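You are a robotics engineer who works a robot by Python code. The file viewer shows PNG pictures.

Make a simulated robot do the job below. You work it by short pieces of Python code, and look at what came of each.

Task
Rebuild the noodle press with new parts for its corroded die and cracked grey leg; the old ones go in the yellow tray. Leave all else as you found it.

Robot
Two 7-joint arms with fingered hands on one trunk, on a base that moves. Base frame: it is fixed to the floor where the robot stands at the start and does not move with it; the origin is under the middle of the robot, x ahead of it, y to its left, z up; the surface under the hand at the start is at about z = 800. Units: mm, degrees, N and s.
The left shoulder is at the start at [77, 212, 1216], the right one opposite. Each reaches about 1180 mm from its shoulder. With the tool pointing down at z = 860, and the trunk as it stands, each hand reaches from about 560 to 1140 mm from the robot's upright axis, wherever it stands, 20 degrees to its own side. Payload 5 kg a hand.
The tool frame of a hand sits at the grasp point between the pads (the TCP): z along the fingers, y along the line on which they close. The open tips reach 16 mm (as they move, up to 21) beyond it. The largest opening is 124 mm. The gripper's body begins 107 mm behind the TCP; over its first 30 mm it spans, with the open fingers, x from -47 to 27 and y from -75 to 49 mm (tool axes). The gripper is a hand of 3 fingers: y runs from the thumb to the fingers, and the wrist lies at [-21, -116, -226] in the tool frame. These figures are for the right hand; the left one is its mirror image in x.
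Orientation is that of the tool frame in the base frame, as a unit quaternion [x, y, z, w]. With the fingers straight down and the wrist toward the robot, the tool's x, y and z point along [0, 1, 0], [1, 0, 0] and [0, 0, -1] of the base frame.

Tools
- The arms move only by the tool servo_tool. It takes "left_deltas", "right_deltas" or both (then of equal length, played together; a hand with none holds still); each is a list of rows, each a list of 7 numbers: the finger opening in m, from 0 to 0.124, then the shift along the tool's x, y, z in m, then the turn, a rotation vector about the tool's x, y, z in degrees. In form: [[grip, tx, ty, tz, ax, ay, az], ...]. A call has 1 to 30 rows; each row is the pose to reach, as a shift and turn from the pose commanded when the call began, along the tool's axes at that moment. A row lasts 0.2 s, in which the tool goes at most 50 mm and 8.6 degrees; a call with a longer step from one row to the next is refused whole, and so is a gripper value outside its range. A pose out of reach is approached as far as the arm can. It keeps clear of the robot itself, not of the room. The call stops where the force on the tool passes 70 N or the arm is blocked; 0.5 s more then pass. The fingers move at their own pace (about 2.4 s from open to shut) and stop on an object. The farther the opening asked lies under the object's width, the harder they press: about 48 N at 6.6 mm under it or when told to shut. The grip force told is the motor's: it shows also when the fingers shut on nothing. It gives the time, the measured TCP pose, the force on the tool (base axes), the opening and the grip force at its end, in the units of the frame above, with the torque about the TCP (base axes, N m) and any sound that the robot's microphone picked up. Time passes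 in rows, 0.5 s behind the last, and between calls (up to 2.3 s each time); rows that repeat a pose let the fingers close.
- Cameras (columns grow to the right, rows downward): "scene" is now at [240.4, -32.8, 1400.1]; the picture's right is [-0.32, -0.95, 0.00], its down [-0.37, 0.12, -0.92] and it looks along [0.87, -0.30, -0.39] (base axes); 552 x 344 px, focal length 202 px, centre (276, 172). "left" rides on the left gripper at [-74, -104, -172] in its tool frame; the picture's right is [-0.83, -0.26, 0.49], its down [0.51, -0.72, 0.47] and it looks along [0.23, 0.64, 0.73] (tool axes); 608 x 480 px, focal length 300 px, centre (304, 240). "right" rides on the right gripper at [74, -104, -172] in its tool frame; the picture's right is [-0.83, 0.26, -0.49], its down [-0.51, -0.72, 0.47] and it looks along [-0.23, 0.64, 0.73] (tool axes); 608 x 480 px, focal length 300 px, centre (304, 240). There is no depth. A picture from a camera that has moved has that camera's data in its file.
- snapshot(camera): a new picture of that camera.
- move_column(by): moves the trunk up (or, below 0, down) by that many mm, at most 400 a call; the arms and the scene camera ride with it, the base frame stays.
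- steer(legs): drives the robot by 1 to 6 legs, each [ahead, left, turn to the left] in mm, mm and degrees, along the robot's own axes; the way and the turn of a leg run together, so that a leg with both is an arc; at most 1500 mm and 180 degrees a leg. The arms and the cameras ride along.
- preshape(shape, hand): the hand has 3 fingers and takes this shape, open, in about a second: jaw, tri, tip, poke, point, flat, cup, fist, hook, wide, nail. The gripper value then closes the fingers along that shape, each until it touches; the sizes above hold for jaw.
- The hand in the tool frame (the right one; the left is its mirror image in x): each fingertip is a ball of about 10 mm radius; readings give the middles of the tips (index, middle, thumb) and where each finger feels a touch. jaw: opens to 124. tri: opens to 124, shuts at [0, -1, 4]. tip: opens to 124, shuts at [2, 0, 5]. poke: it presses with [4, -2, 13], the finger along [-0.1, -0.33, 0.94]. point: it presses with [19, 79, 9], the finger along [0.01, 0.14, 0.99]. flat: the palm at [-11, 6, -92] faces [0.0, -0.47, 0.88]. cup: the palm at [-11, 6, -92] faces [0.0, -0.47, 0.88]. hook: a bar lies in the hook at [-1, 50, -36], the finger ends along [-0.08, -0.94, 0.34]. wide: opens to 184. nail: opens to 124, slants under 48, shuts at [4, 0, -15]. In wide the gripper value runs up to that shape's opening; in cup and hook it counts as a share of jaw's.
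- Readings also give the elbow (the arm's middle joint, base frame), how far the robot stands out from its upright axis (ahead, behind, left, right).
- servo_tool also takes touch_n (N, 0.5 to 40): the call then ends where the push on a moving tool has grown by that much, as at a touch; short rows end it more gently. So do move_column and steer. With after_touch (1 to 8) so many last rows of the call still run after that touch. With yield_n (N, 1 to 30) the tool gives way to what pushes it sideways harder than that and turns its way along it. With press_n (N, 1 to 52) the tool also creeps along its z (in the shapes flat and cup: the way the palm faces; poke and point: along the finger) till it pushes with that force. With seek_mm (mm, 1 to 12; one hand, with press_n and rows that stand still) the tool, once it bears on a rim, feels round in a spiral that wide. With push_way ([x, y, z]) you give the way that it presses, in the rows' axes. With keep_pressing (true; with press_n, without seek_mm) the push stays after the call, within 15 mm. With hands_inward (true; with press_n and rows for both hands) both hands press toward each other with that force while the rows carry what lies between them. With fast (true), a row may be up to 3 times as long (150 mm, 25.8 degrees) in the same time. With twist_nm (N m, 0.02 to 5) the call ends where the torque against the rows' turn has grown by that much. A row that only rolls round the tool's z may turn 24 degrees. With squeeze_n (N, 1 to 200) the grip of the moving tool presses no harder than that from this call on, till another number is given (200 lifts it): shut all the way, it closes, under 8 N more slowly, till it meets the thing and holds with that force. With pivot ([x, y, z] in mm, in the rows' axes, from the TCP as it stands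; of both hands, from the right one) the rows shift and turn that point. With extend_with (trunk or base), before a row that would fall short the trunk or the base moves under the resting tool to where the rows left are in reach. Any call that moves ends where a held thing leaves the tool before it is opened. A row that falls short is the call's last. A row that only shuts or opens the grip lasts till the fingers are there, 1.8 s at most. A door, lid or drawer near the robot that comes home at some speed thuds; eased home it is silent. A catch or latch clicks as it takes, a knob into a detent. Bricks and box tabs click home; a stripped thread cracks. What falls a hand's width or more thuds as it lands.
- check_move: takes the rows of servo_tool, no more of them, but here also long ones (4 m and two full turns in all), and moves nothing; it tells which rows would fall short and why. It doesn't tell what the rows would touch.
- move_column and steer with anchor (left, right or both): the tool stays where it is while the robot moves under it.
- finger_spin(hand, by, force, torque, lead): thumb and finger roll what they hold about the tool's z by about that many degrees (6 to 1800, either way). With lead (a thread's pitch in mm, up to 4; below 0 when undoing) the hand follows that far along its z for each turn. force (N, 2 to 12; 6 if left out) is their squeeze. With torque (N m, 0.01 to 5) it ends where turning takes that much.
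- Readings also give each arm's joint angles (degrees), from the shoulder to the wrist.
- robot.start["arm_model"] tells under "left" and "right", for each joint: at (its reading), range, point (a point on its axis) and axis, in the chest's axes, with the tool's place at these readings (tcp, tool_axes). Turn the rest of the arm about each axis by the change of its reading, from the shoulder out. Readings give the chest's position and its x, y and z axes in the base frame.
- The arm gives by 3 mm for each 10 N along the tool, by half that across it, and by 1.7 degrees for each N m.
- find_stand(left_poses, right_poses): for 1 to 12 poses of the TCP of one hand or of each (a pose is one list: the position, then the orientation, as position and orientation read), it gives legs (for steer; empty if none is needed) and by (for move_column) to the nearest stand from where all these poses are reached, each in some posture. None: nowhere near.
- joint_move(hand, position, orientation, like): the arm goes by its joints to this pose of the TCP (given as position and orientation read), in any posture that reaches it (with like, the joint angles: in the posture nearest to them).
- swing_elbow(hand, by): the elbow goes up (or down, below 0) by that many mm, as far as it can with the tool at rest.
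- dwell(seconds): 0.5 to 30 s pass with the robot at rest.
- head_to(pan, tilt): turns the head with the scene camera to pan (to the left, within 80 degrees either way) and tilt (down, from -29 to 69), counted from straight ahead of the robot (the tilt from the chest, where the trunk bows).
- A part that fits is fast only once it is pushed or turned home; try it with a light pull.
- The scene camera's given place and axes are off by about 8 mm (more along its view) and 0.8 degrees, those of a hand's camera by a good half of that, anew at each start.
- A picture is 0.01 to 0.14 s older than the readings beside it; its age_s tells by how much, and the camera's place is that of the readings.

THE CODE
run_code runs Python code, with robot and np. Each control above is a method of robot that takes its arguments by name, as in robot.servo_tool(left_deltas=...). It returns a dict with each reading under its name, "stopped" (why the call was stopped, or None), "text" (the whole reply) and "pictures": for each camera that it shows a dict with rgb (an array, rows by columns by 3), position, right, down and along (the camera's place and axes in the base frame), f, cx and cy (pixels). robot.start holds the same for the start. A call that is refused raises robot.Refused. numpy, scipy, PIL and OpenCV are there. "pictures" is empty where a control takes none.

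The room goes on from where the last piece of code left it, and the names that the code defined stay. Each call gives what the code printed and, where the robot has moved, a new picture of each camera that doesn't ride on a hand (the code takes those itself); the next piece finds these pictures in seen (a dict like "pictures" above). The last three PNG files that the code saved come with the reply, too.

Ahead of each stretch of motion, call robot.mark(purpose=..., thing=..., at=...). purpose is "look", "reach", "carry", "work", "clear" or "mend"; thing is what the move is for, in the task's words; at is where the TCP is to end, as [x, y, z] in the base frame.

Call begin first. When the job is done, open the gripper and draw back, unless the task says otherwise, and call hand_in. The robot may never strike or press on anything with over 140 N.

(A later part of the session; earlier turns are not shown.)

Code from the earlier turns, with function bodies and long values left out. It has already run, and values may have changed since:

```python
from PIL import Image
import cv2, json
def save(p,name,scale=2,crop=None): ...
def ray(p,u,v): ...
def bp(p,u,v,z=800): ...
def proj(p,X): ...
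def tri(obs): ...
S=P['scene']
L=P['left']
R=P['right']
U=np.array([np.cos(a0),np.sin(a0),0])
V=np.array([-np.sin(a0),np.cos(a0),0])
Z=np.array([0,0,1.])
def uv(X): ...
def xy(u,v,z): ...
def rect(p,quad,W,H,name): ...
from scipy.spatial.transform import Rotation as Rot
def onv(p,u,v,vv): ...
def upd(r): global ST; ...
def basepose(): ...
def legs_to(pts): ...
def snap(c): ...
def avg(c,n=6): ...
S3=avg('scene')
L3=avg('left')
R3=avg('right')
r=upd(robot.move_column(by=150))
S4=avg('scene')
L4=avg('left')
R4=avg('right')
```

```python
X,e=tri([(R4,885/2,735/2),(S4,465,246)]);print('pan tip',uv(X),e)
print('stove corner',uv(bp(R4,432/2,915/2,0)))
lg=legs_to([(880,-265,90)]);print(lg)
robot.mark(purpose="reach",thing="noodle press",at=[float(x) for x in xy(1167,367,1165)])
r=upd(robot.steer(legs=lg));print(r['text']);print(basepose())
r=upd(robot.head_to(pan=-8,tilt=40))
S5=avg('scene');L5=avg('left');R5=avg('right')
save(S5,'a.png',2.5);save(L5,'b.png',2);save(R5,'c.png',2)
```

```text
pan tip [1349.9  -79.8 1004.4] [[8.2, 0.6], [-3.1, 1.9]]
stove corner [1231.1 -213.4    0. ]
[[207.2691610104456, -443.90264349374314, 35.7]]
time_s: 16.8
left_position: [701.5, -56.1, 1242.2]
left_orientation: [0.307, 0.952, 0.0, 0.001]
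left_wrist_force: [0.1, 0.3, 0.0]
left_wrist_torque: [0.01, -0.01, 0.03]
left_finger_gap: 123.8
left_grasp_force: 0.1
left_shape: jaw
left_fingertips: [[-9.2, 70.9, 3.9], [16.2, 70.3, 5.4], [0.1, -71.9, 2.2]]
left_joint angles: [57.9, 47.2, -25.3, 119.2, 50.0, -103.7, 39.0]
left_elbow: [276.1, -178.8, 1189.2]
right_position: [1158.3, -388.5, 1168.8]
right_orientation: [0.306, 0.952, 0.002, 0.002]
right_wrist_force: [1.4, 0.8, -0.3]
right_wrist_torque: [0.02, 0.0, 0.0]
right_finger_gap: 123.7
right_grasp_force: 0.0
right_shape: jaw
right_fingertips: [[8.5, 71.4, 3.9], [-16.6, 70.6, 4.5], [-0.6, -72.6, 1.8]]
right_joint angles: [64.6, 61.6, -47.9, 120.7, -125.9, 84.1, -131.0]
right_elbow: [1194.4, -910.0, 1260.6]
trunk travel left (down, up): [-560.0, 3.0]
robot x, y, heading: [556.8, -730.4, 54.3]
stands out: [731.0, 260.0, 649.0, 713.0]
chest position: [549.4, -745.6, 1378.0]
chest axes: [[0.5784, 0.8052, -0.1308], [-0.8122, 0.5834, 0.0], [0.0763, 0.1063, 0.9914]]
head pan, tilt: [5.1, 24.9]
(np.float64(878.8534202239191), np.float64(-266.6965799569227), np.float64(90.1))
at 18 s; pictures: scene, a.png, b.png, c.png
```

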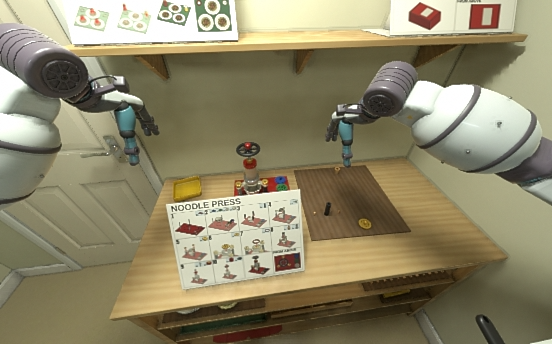

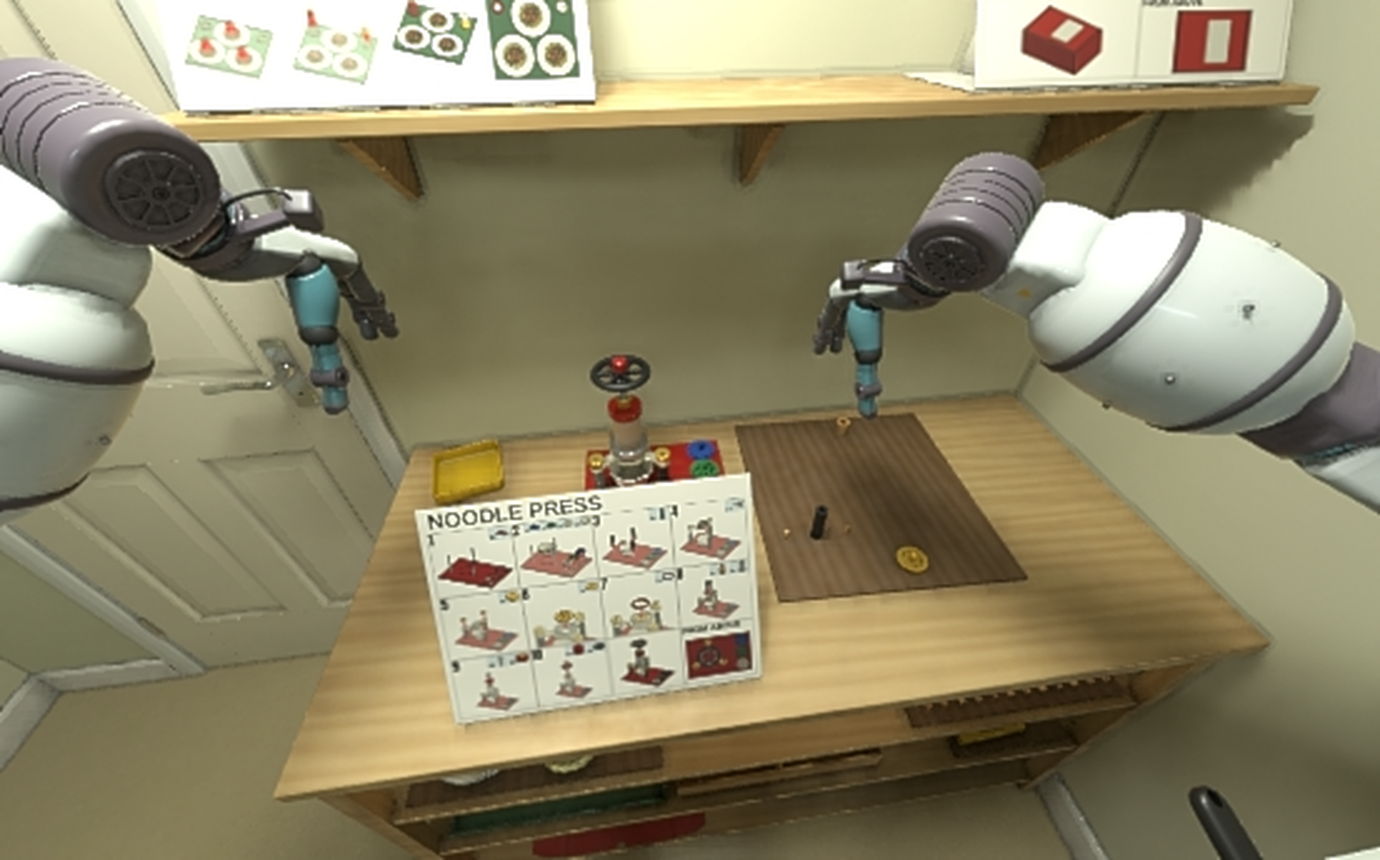

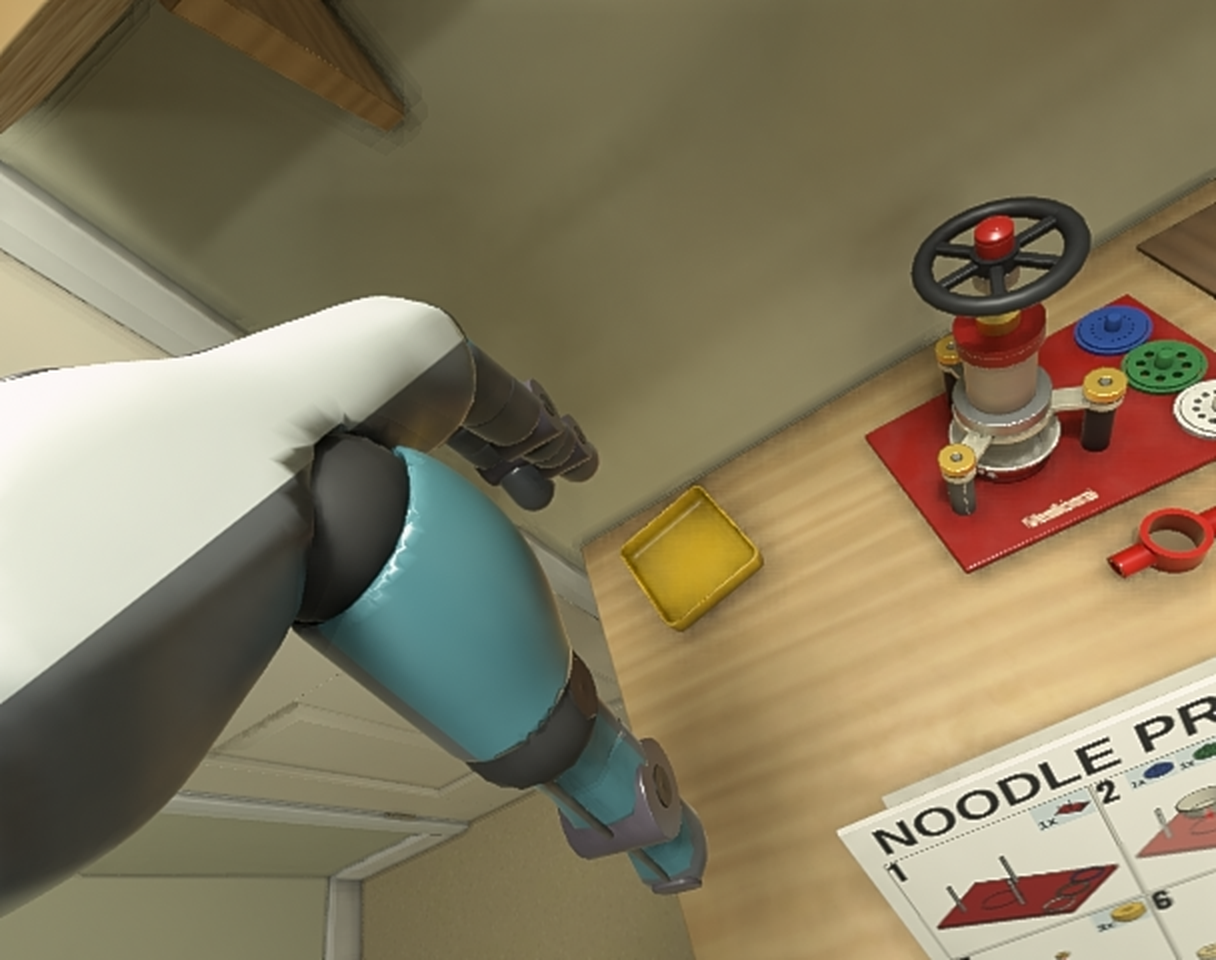

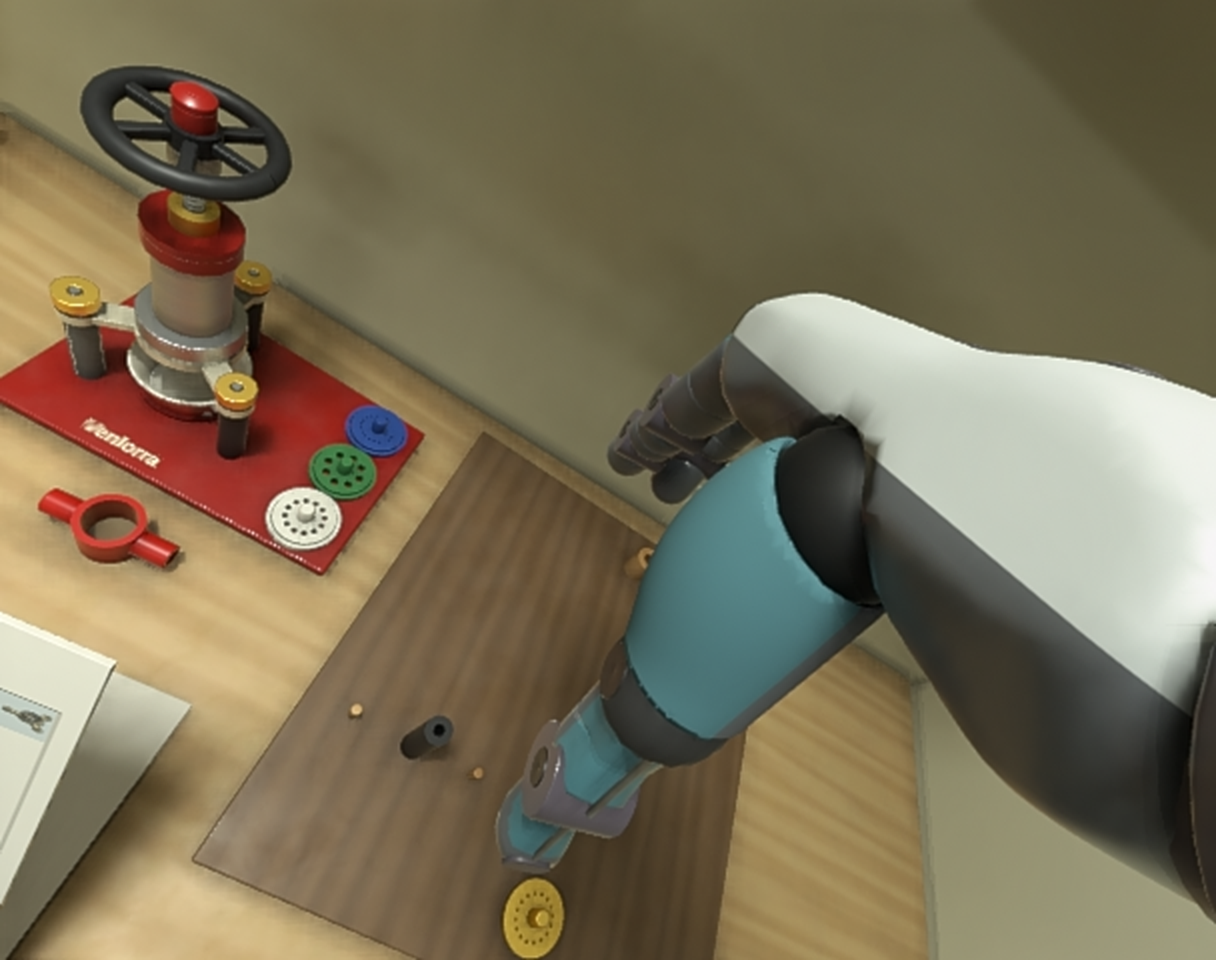

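```python
save(R5,'a.png',6,(0,20,230,300))
save(L5,'b.png',6,(420,90,608,300))
save(R5,'c.png',6,(80,320,300,480))
```

```text
at 18 s; pictures: a.png, b.png, c.png
```

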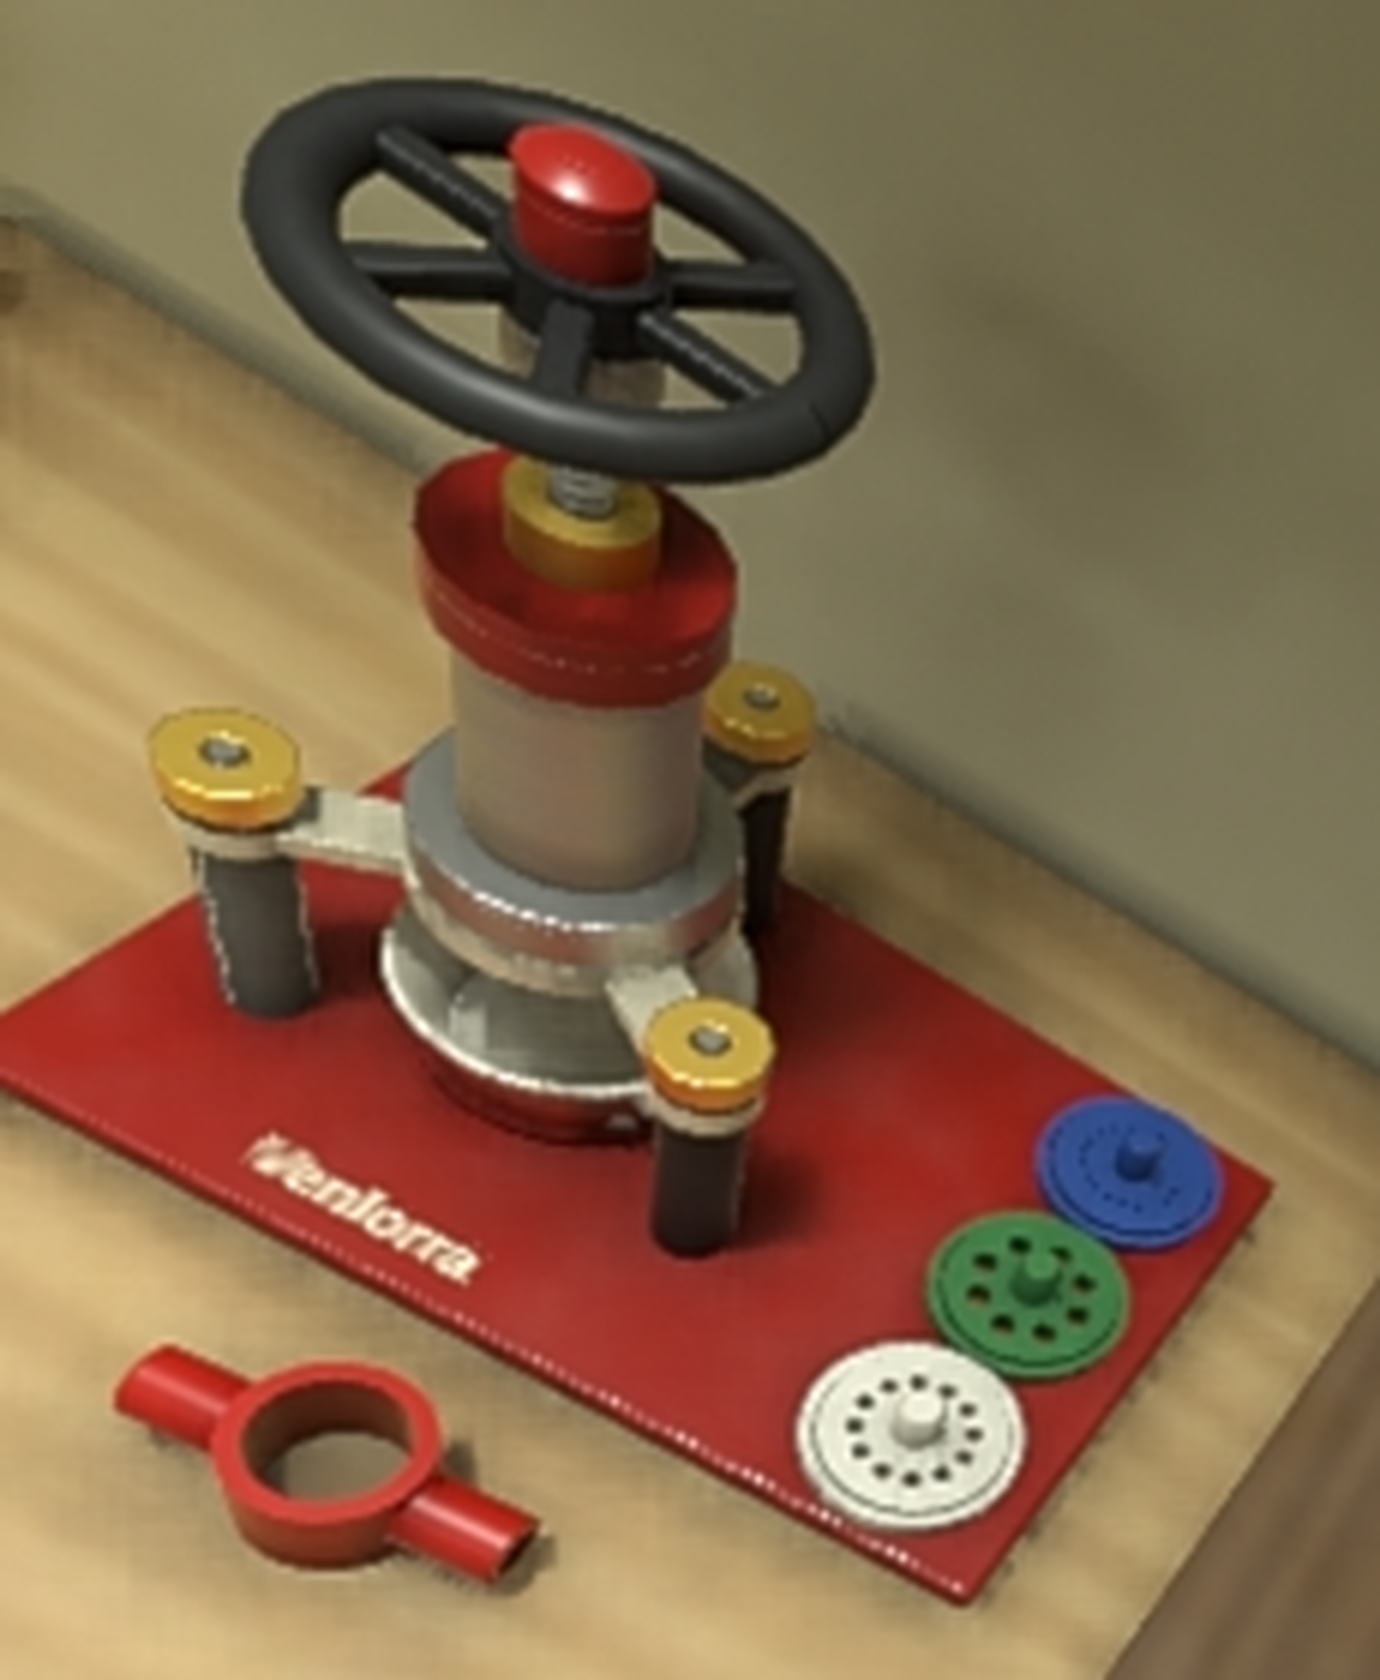

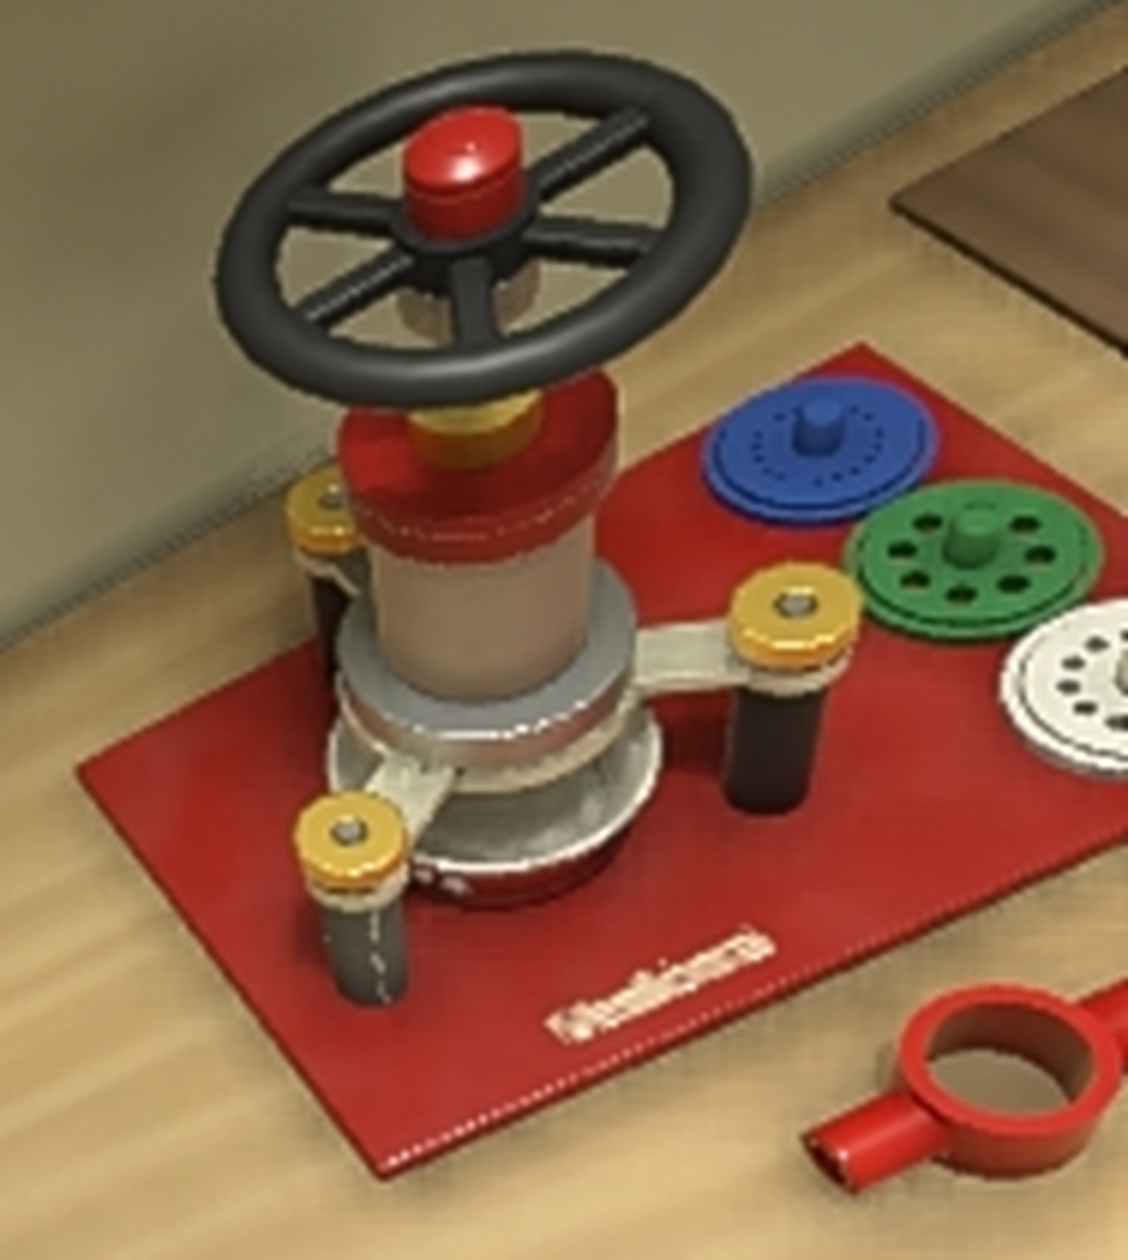

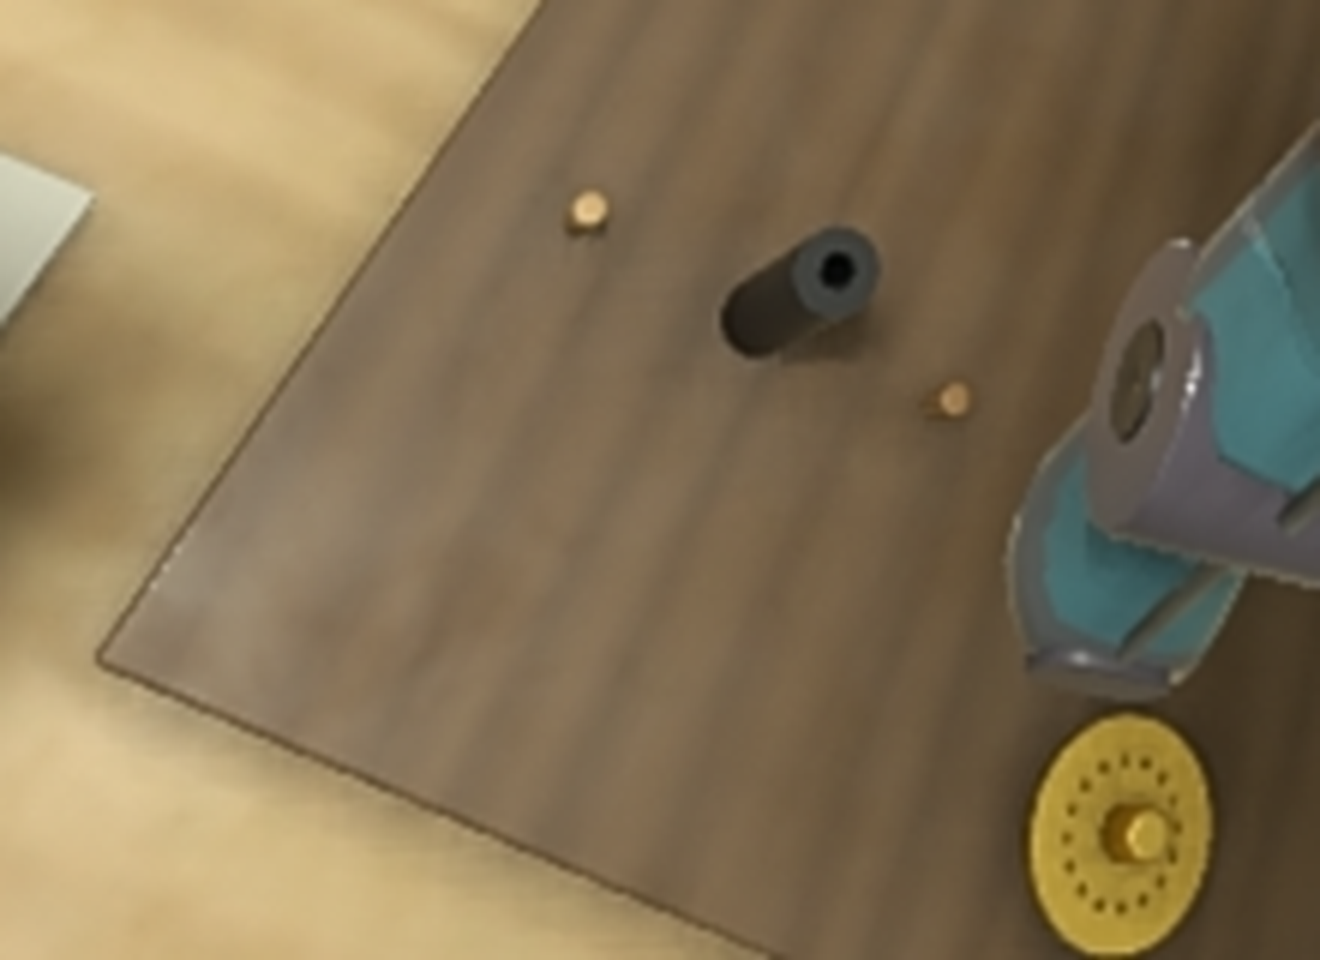

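```python
save(L4,'a.png',6,(330,30,608,260))
save(R4,'b.png',5,(0,0,340,260))
save(S5,'c.png',7,(160,130,420,300))
```

```text
at 18 s; pictures: a.png, b.png, c.png
```

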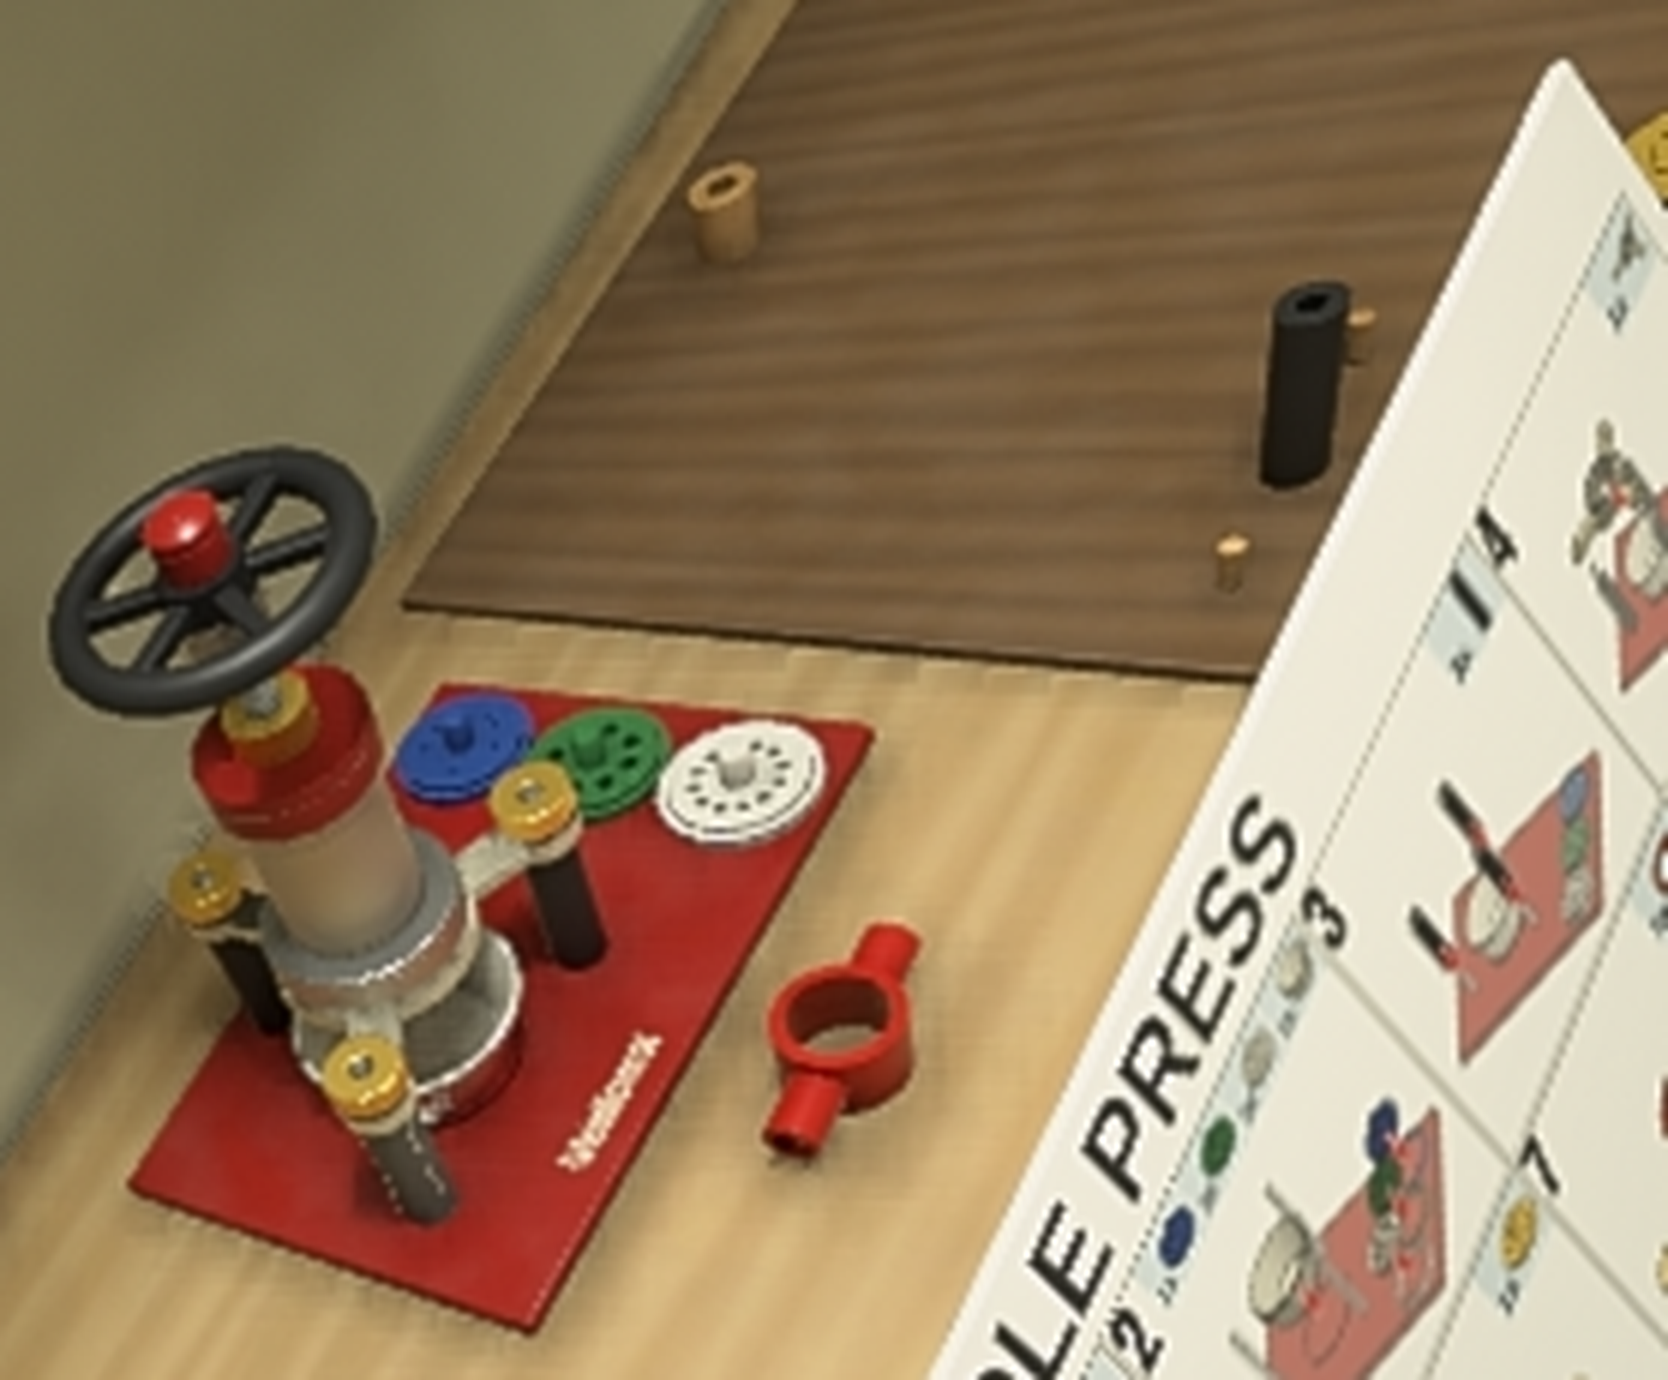

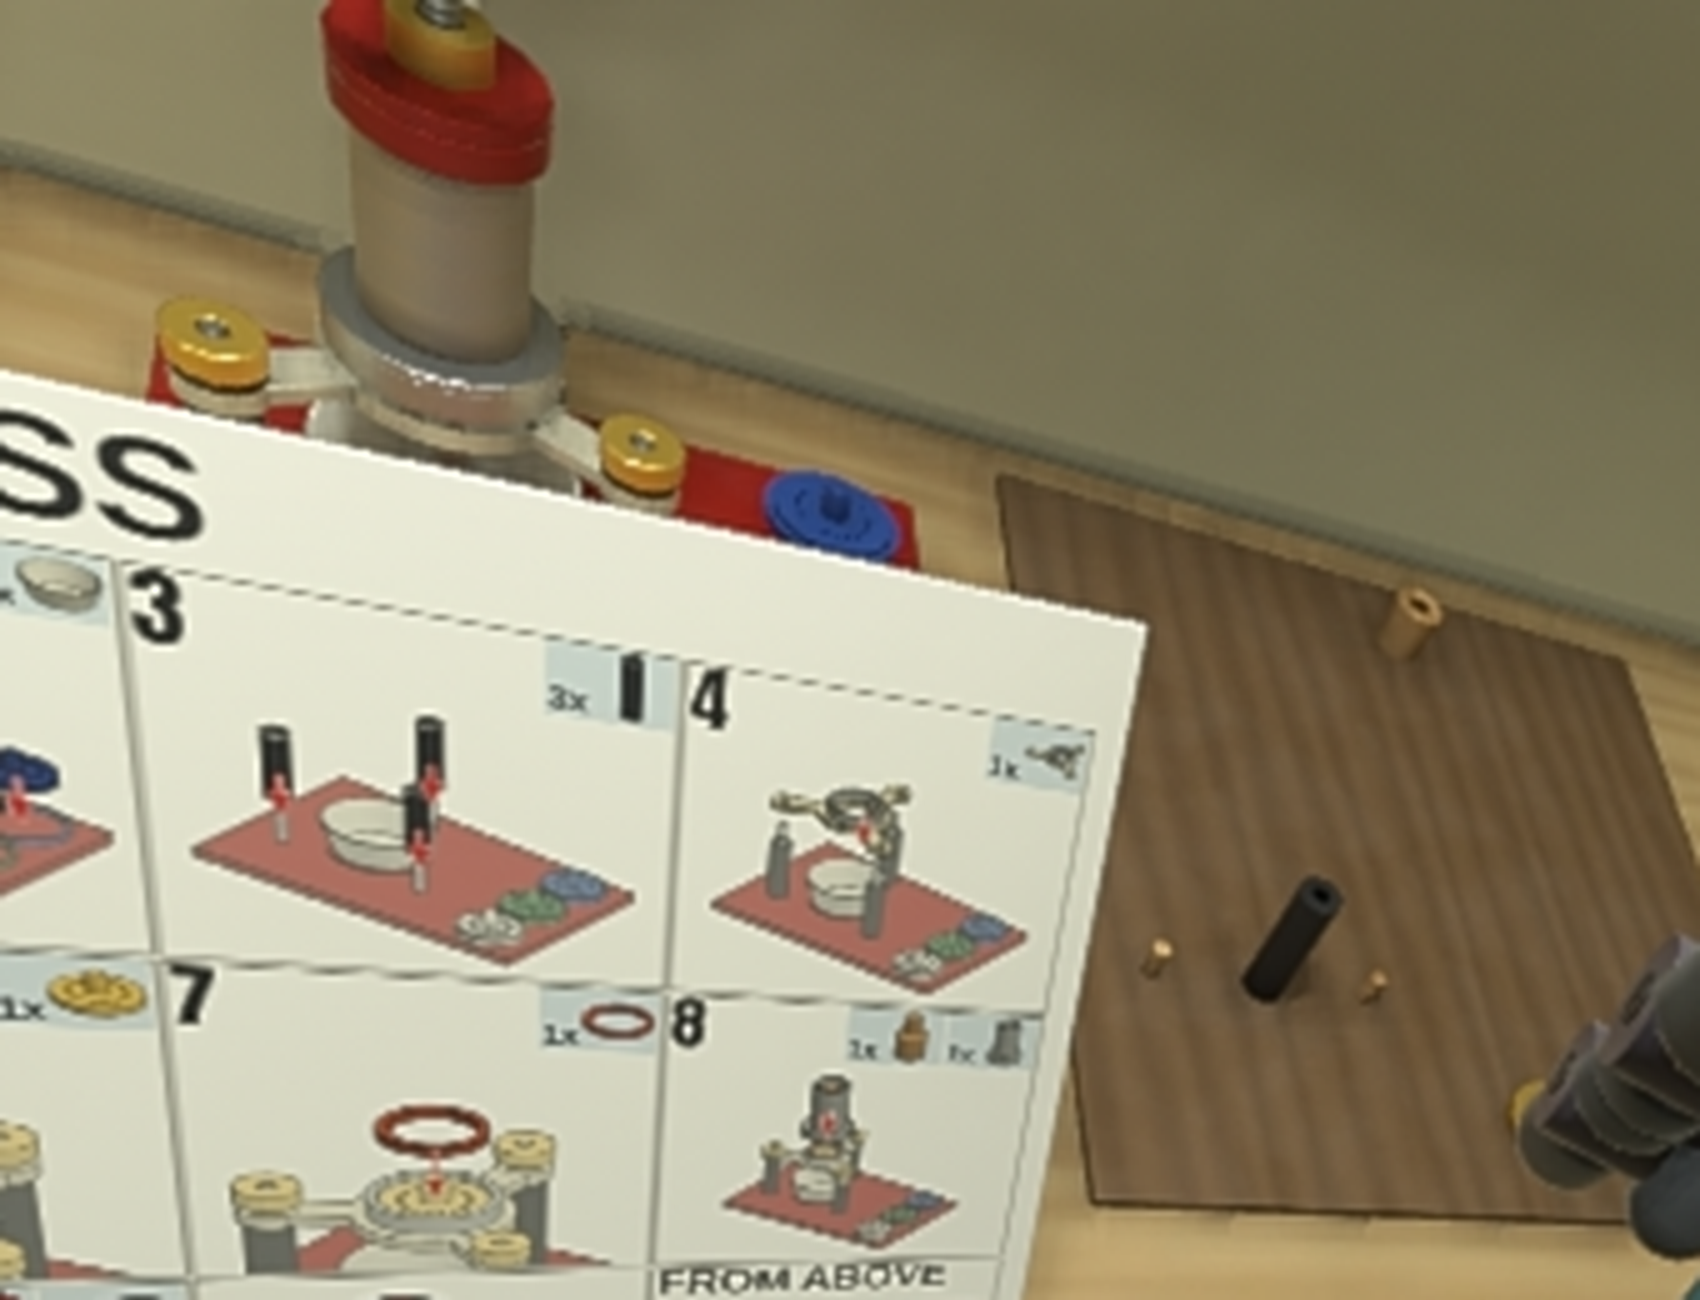

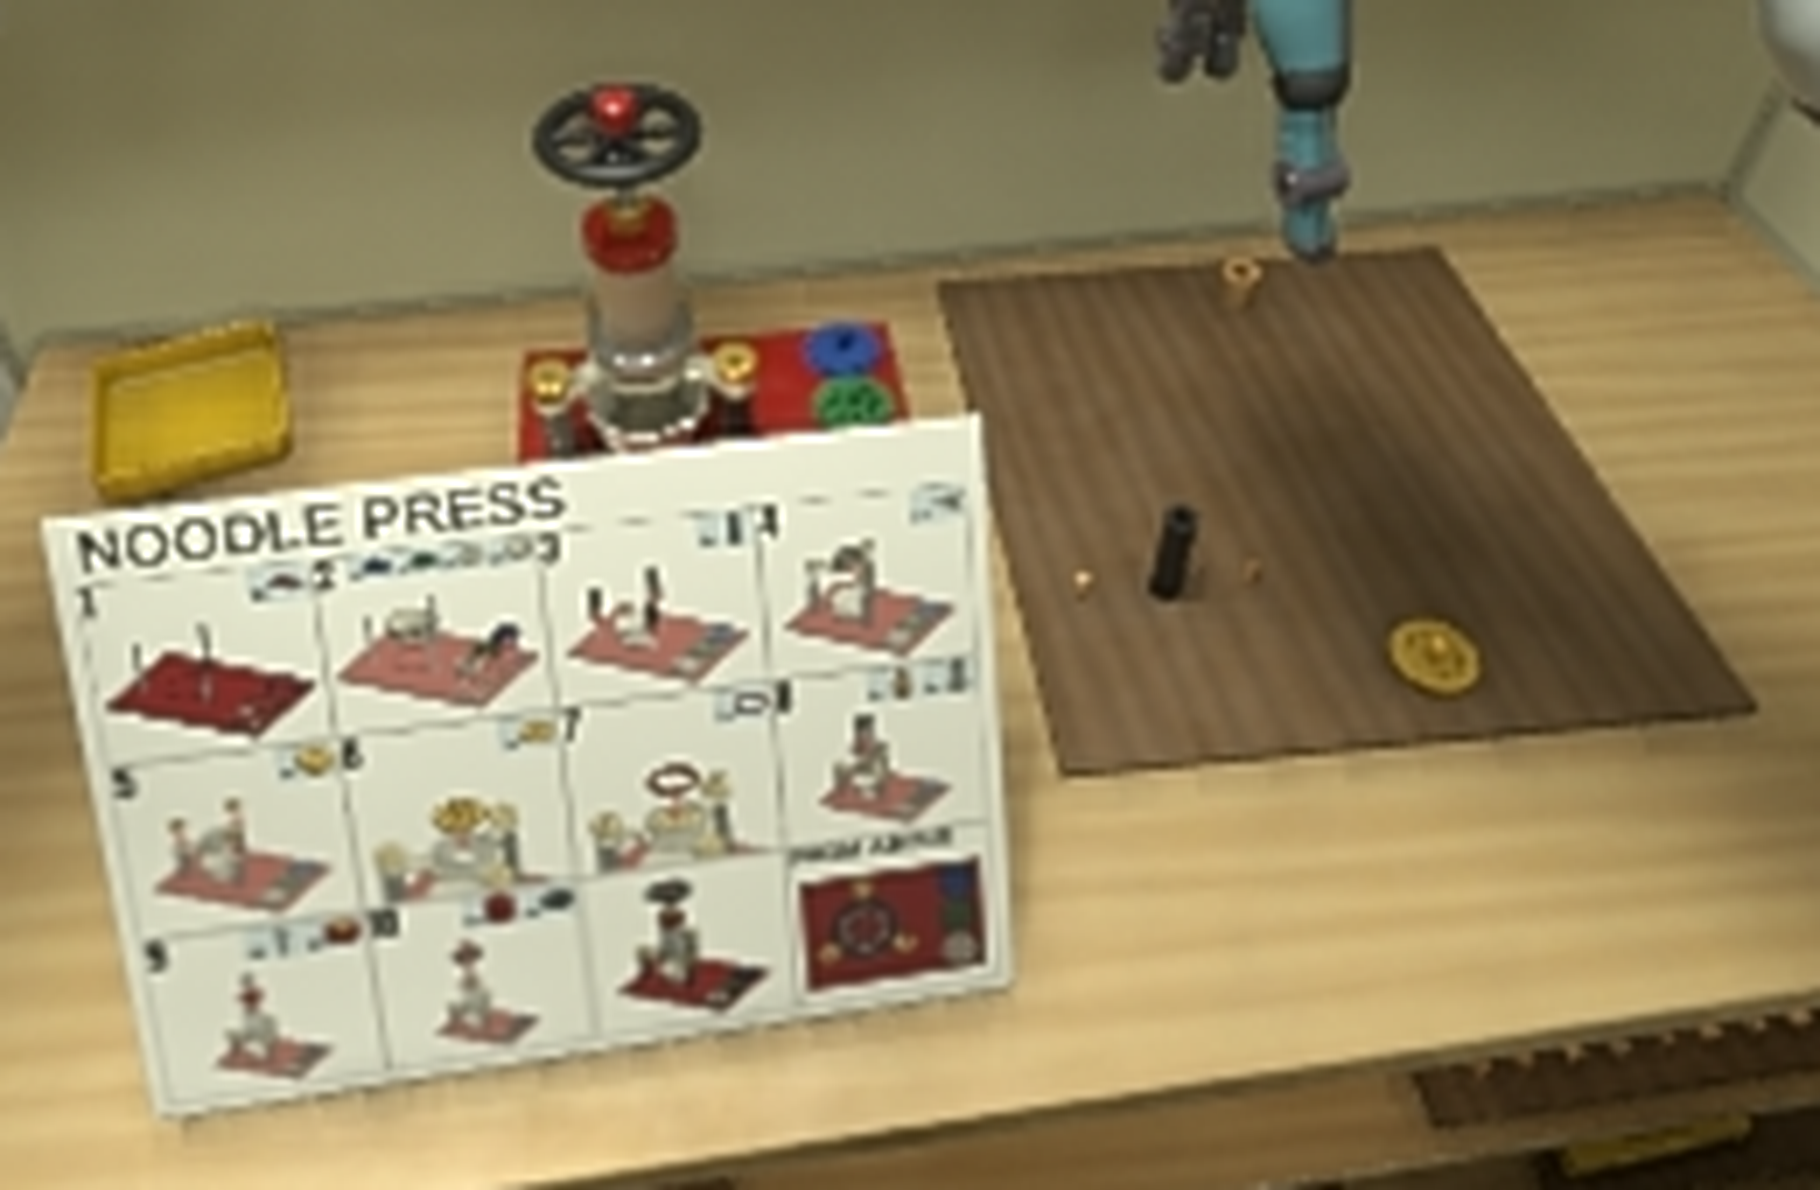

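```python
from scipy.optimize import least_squares
IM={};OB=[]
def addobs(name,p,cam,scale,org,d,sig=0.35):
    IM[name]=(p,cam)
    for k,(x,y) in d.items(): OB.append((name,k,org[0]+x/scale,org[1]+y/scale,sig))
addobs('R5',R5,'right',6,(0,20),dict(nFL=(224,752),nFR=(711,1041),nB=(761,697),b4=(1274,1184),b3=(966,1596),white=(922,1408),green=(1041,1268),knob=(584,170)))
addobs('R5',R5,'right',6,(80,320),dict(peg1=(590,208),leg=(837,270),peg3=(955,399),die=(1149,832),m2=(98,658)))
addobs('R5',R5,'right',2,(0,0),dict(m1=(484,432),cTR=(115,662)),0.6)
addobs('L5',L5,'left',6,(420,90),dict(nFL=(350,831),nFR=(796,604),b1=(79,768),b2=(383,1172),b4=(862,342),m1=(893,201),green=(975,524),knob=(463,150)))
addobs('L5',L5,'left',2,(0,0),dict(cTL=(837,831)),0.6)
addobs('L4',L4,'left',6,(330,30),dict(nFL=(364,1068),nFR=(531,792),nB=(205,881),b1=(129,1184),b2=(531,1326),b3=(874,727),b4=(439,685),m1=(404,602),tube=(723,186),leg=(1313,302),peg1=(1233,545),peg3=(1362,318),white=(736,760),knob=(181,522),cTR=(1563,54)))
addobs('L4',L4,'left',2,(0,0),dict(cTL=(908,652),m4=(931,54)),0.6)
addobs('R4',R4,'right',5,(0,0),dict(nFL=(212,328),nFR=(642,441),b4=(912,504),m1=(997,476),m4=(1622,658),m2=(1094,1198),tube=(1420,605),leg=(1322,894),peg1=(1162,949),peg3=(1379,979),cTR=(1147,624)))
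addobs('L3',L3,'left',6,(280,10),dict(nFL=(513,902),nFR=(721,584),nB=(345,717),b1=(278,1101),b2=(722,1226),b3=(1138,538),b4=(645,538),m1=(609,463),white=(969,572),knob=(249,150)))
addobs('L3',L3,'left',2,(0,0),dict(cTL=(846,535)),0.6)
addobs('R3',R3,'right',7,(160,0),dict(tube=(1044,544),leg=(952,908),peg1=(684,1004),peg3=(1023,1084),m2=(587,1395),m4=(1335,676),cTR=(807,116)))
addobs('L',L,'left',6,(390,0),dict(nFL=(488,441),nFR=(525,167),nB=(127,410),b1=(87,860),b2=(737,757),b3=(767,160),m1=(103,313),white=(643,192)))
addobs('R',R,'right',4,(100,50),dict(nFL=(370,51),nFR=(628,86),b1=(126,30),m1=(654,53),cTL=(38,60),cTR=(1309,176)),0.5)
addobs('S5',S5,'scene',7,(160,130),dict(nFL=(549,379),nFR=(735,358),b1=(526,352),b4=(886,323),m1=(939,283),m4=(1438,247),m3=(1757,708),m2=(1064,772),tube=(1242,270),leg=(1182,517),peg1=(1083,577),die=(1440,646),cTL=(42,520),cTR=(979,413),knob=(614,100)),0.4)
addobs('S3',S3,'scene',9,(210,170),dict(cTL=(58,452),cTR=(1152,76),m1=(720,173),m4=(1210,27),b1=(254,358)),0.5)
addobs('S',S,'scene',8,(180,140),dict(cTL=(590,638),cTR=(884,193),b1=(128,733),b2=(424,802),b3=(634,520),m1=(380,441),m4=(610,232),m3=(1070,290),nFL=(342,594),nFR=(458,482),knob=(309,212)),0.5)
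def corr(p,c):
    Rm=np.array([p['right'],p['down'],p['along']]).T
    Uu,_,Vt=np.linalg.svd(Rm);Rm=Uu@Vt
    R2=Rm@Rot.from_rotvec(np.radians(c[3:6])).as_matrix()
    q=dict(p);q['position']=np.array(p['position'])+Rm@c[:3];q['right'],q['down'],q['along']=R2.T
    if len(c)>6: q['f']=p['f']*(1+c[6]/100)
    return q
CAL={}
def bundle(verbose=True,fsig=0.01,extra=None,ptsig=0.4,rsig=0.06):
    global CAL,PT,IMC
    names=sorted({o[1] for o in OB}); ims=list(IM); cams=['left','right','scene']
    X0=[]
    for k in names:
        ob=[(IM[o[0]][0],o[2],o[3]) for o in OB if o[1]==k]
        X0.append(tri(ob)[0] if len(ob)>1 else bp(*ob[0],850))
    x0=np.r_[np.zeros(21),np.zeros(6*len(ims)),np.ravel(X0)]
    def unpack(x):
        C={c:x[7*i:7*i+7] for i,c in enumerate(cams)}
        D={n:x[21+6*i:27+6*i] for i,n in enumerate(ims)}
        X={k:x[21+6*len(ims)+3*i:][:3] for i,k in enumerate(names)}
        return C,D,X
    def f(x):
        C,D,X=unpack(x);res=[]
        Q={n:corr(IM[n][0],C[IM[n][1]]+np.r_[D[n],0]) for n in ims}
        for n,k,u,v,s in OB: res+=list((proj(Q[n],X[k])-[u,v])/s)
        for c in cams:
            s=1 if c=='scene' else .6
            res+=list(C[c]/np.array([5*s,5*s,8*s,.6*s,.6*s,.6*s,fsig]))
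        for n in ims: res+=list(D[n]/np.array([ptsig]*3+[rsig]*3))
        if extra: res+=list(extra(C,X,Q))
        return np.array(res)
    s=least_squares(f,x0,loss='soft_l1',f_scale=2)
    C,D,X=unpack(s.x);CAL=C;PT={k:uv(v) for k,v in X.items()}
    IMC={n:corr(IM[n][0],C[IM[n][1]]+np.r_[D[n],0]) for n in ims}
    r=s.fun[:2*len(OB)].reshape(-1,2)
    cov=np.linalg.inv(s.jac.T@s.jac);sd=np.sqrt(np.diag(cov));Cs,_,Xs=unpack(sd)
    print('cost',s.cost,'rms',np.sqrt((r**2).mean()))
    for c in cams: print(c,np.round(C[c],2).tolist(),np.round(Cs[c],2).tolist())
    if verbose:
        for k in names: print(k,PT[k],Xs[k])
        for o,e in zip(OB,r):
            if np.abs(e).max()>2.5: print('  out',o[:2],e*o[4])
bundle()
bundle(False,fsig=2)
```

```text
cost 54.75607057515411 rms 0.6238753290872339
left [0.93, 0.95, 1.24, 0.59, -0.19, -0.04, -0.0] [1.6, 1.48, 2.1, 0.13, 0.11, 0.12, 0.01]
right [2.49, 1.04, -4.85, 0.12, 0.78, -0.22, 0.0] [1.66, 1.74, 2.1, 0.14, 0.11, 0.12, 0.01]
scene [1.19, 8.65, -0.03, -0.56, -0.12, 0.46, -0.0] [2.18, 2.73, 2.41, 0.15, 0.15, 0.14, 0.01]
b1 [785.7 658.  807.8] [1.3 1.  3.2]
b2 [780.6 475.  808.6] [1. 1. 3.]
b3 [1058.2  467.3  808.9] [1.3 1.4 3.2]
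b4 [1063.9  651.5  808.5] [1.6 1.4 3.4]
cTL [ 614.5  299.6 1064.5] [1.  1.  2.6]
cTR [1035.6  300.2 1066.1] [1.1 1.3 2.7]
die [1340.8  299.6  821.6] [2.7 2.2 5.2]
green [1022.3  561.   831.2] [1.3 1.3 3.3]
knob [ 875.8  563.8 1086.1] [0.9 0.9 2.7]
leg [1193.6  375.4  877.7] [1.5 1.6 3.1]
m1 [1114.6  699.4  802. ] [1.8 1.4 3.5]
m2 [1094.   260.3  804.7] [1.4 1.5 3.1]
m3 [1510.8  239.8  807.1] [6.2 2.9 6.6]
m4 [1530.6  677.5  807.3] [4.6 2.4 4.3]
nB [878.2 634.2 904.1] [1.1 1.  3. ]
nFL [814.6 530.6 904.1] [0.9 0.9 2.9]
nFR [936.3 527.4 904.1] [1.  1.1 2.9]
peg1 [1138.6  377.9  824.3] [1.4 1.5 3.2]
peg3 [1249.3  372.9  823.9] [1.7 1.7 3.3]
tube [1341.7  639.5  836.6] [2.9 1.9 3.7]
white [1020.   501.1  831.9] [1.2 1.3 3.2]
  out ('L', 'white') [0.2 1.1]
  out ('S', 'm1') [-1.3 -0.1]
cost 52.678737097233906 rms 0.6109261236632606
left [1.1, 0.93, 0.95, 0.56, -0.16, -0.02, 0.27] [1.63, 1.53, 2.33, 0.13, 0.13, 0.12, 0.46]
right [3.02, 1.86, -6.09, 0.18, 0.67, -0.24, 0.67] [1.71, 1.82, 2.21, 0.14, 0.13, 0.12, 0.34]
scene [1.6, 8.17, -0.38, -0.65, -0.14, 0.48, 0.12] [2.2, 2.77, 4.72, 0.16, 0.15, 0.14, 0.6]
at 18 s; pictures: none, as the robot has not moved
```

```python
bundle(False)
from PIL import ImageDraw
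def cal(p,cam): return corr(p,CAL[cam])
def remap(p,W):
    q=proj(p,W.reshape(-1,3)).reshape(W.shape[0],W.shape[1],2)-0.5
    return cv2.remap(p['rgb'],q[...,0].astype(np.float32),q[...,1].astype(np.float32),cv2.INTER_CUBIC)
def side(p,c,w=(-60,60),zr=(800,1110),s=5,step=10,gam=1):
    c3=xy(c[0],c[1],0);d=c3-np.array(p['position']);d[2]=0;d/=np.linalg.norm(d);rt=np.array([d[1],-d[0],0])
    a=np.arange(w[0],w[1],1/s)+.5/s;z=np.arange(zr[1],zr[0],-1/s)-.5/s
    W=c3+a[None,:,None]*rt+z[:,None,None]*Z
    im=remap(p,W)
    if gam!=1: im=(255*(im/255.)**gam).astype(np.uint8)
    im=Image.fromarray(im);D=ImageDraw.Draw(im,'RGBA')
    for zz in range(int(np.ceil(zr[0]/step)*step),int(zr[1]),step):
        y=(zr[1]-zz)*s;D.line([(0,y),(im.width,y)],fill=(0,255,255,60));D.text((0,y-10),str(zz),fill=(0,255,255,255))
    for aa in range(int(np.ceil(w[0]/step)*step),int(w[1]),step):
        x=(aa-w[0])*s;D.line([(x,0),(x,im.height)],fill=(0,255,255,130 if aa==0 else 50));D.text((x+2,0),str(aa),fill=(0,255,255,255))
    return im
def top(p,c,z,w=40,s=8,step=10,gam=1):
    a=np.arange(-w,w,1/s)+.5/s
    W=xy(c[0],c[1],z)+a[None,:,None]*U-a[:,None,None]*V
    im=remap(p,W)
    if gam!=1: im=(255*(im/255.)**gam).astype(np.uint8)
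    im=Image.fromarray(im);D=ImageDraw.Draw(im,'RGBA')
    for aa in range(-(w//step)*step,w+1,step):
        x=(aa+w)*s;D.line([(x,0),(x,im.height)],fill=(0,255,255,130 if aa==0 else 50));D.line([(0,x),(im.width,x)],fill=(0,255,255,130 if aa==0 else 50))
        D.text((x+2,0),'%.0f'%(c[0]+aa),fill=(0,255,255,255));D.text((0,x+2),'%.0f'%(c[1]-aa),fill=(0,255,255,255))
    return im
def hcat(ims,name=None):
    H=max(i.height for i in ims);o=Image.new('RGB',(sum(i.width+4 for i in ims),H));x=0
    for i in ims:o.paste(i,(x,0));x+=i.width+4
    if name:o.save(name)
    return o
def vcat(ims,name=None):
    W=max(i.width for i in ims);o=Image.new('RGB',(W,sum(i.height+4 for i in ims)));x=0
    for i in ims:o.paste(i,(0,x));x+=i.height+4
    if name:o.save(name)
    return o
C0=(PT['nB']+PT['nFL']+PT['nFR'])[:2]/3;print(C0)
hcat([side(IMC[k],C0,zr=(840,1120)) for k in ['L3','R5','R4']],'a.png')
hcat([side(IMC[k],PT['nFL'],w=(-25,25),zr=(790,925),s=8) for k in ['L3','R5','R4','L']],'b.png')
hcat([side(IMC['R3'],PT['leg'],w=(-25,25),zr=(790,900),s=8,gam=.6),side(IMC['L4'],PT['leg'],w=(-25,25),zr=(790,900),s=8,gam=.6),side(IMC['R3'],PT['tube'],w=(-25,25),zr=(790,900),s=8),side(IMC['L'],PT['white'],w=(-35,35),zr=(790,900),s=8)],'c.png')
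```

```text
cost 54.75607057515411 rms 0.6238753290872339
left [0.93, 0.95, 1.24, 0.59, -0.19, -0.04, -0.0] [1.6, 1.48, 2.1, 0.13, 0.11, 0.12, 0.01]
right [2.49, 1.04, -4.85, 0.12, 0.78, -0.22, 0.0] [1.66, 1.74, 2.1, 0.14, 0.11, 0.12, 0.01]
scene [1.19, 8.65, -0.03, -0.56, -0.12, 0.46, -0.0] [2.18, 2.73, 2.41, 0.15, 0.15, 0.14, 0.01]
[876.4 564.1]
at 18 s; pictures: a.png, b.png, c.png
```

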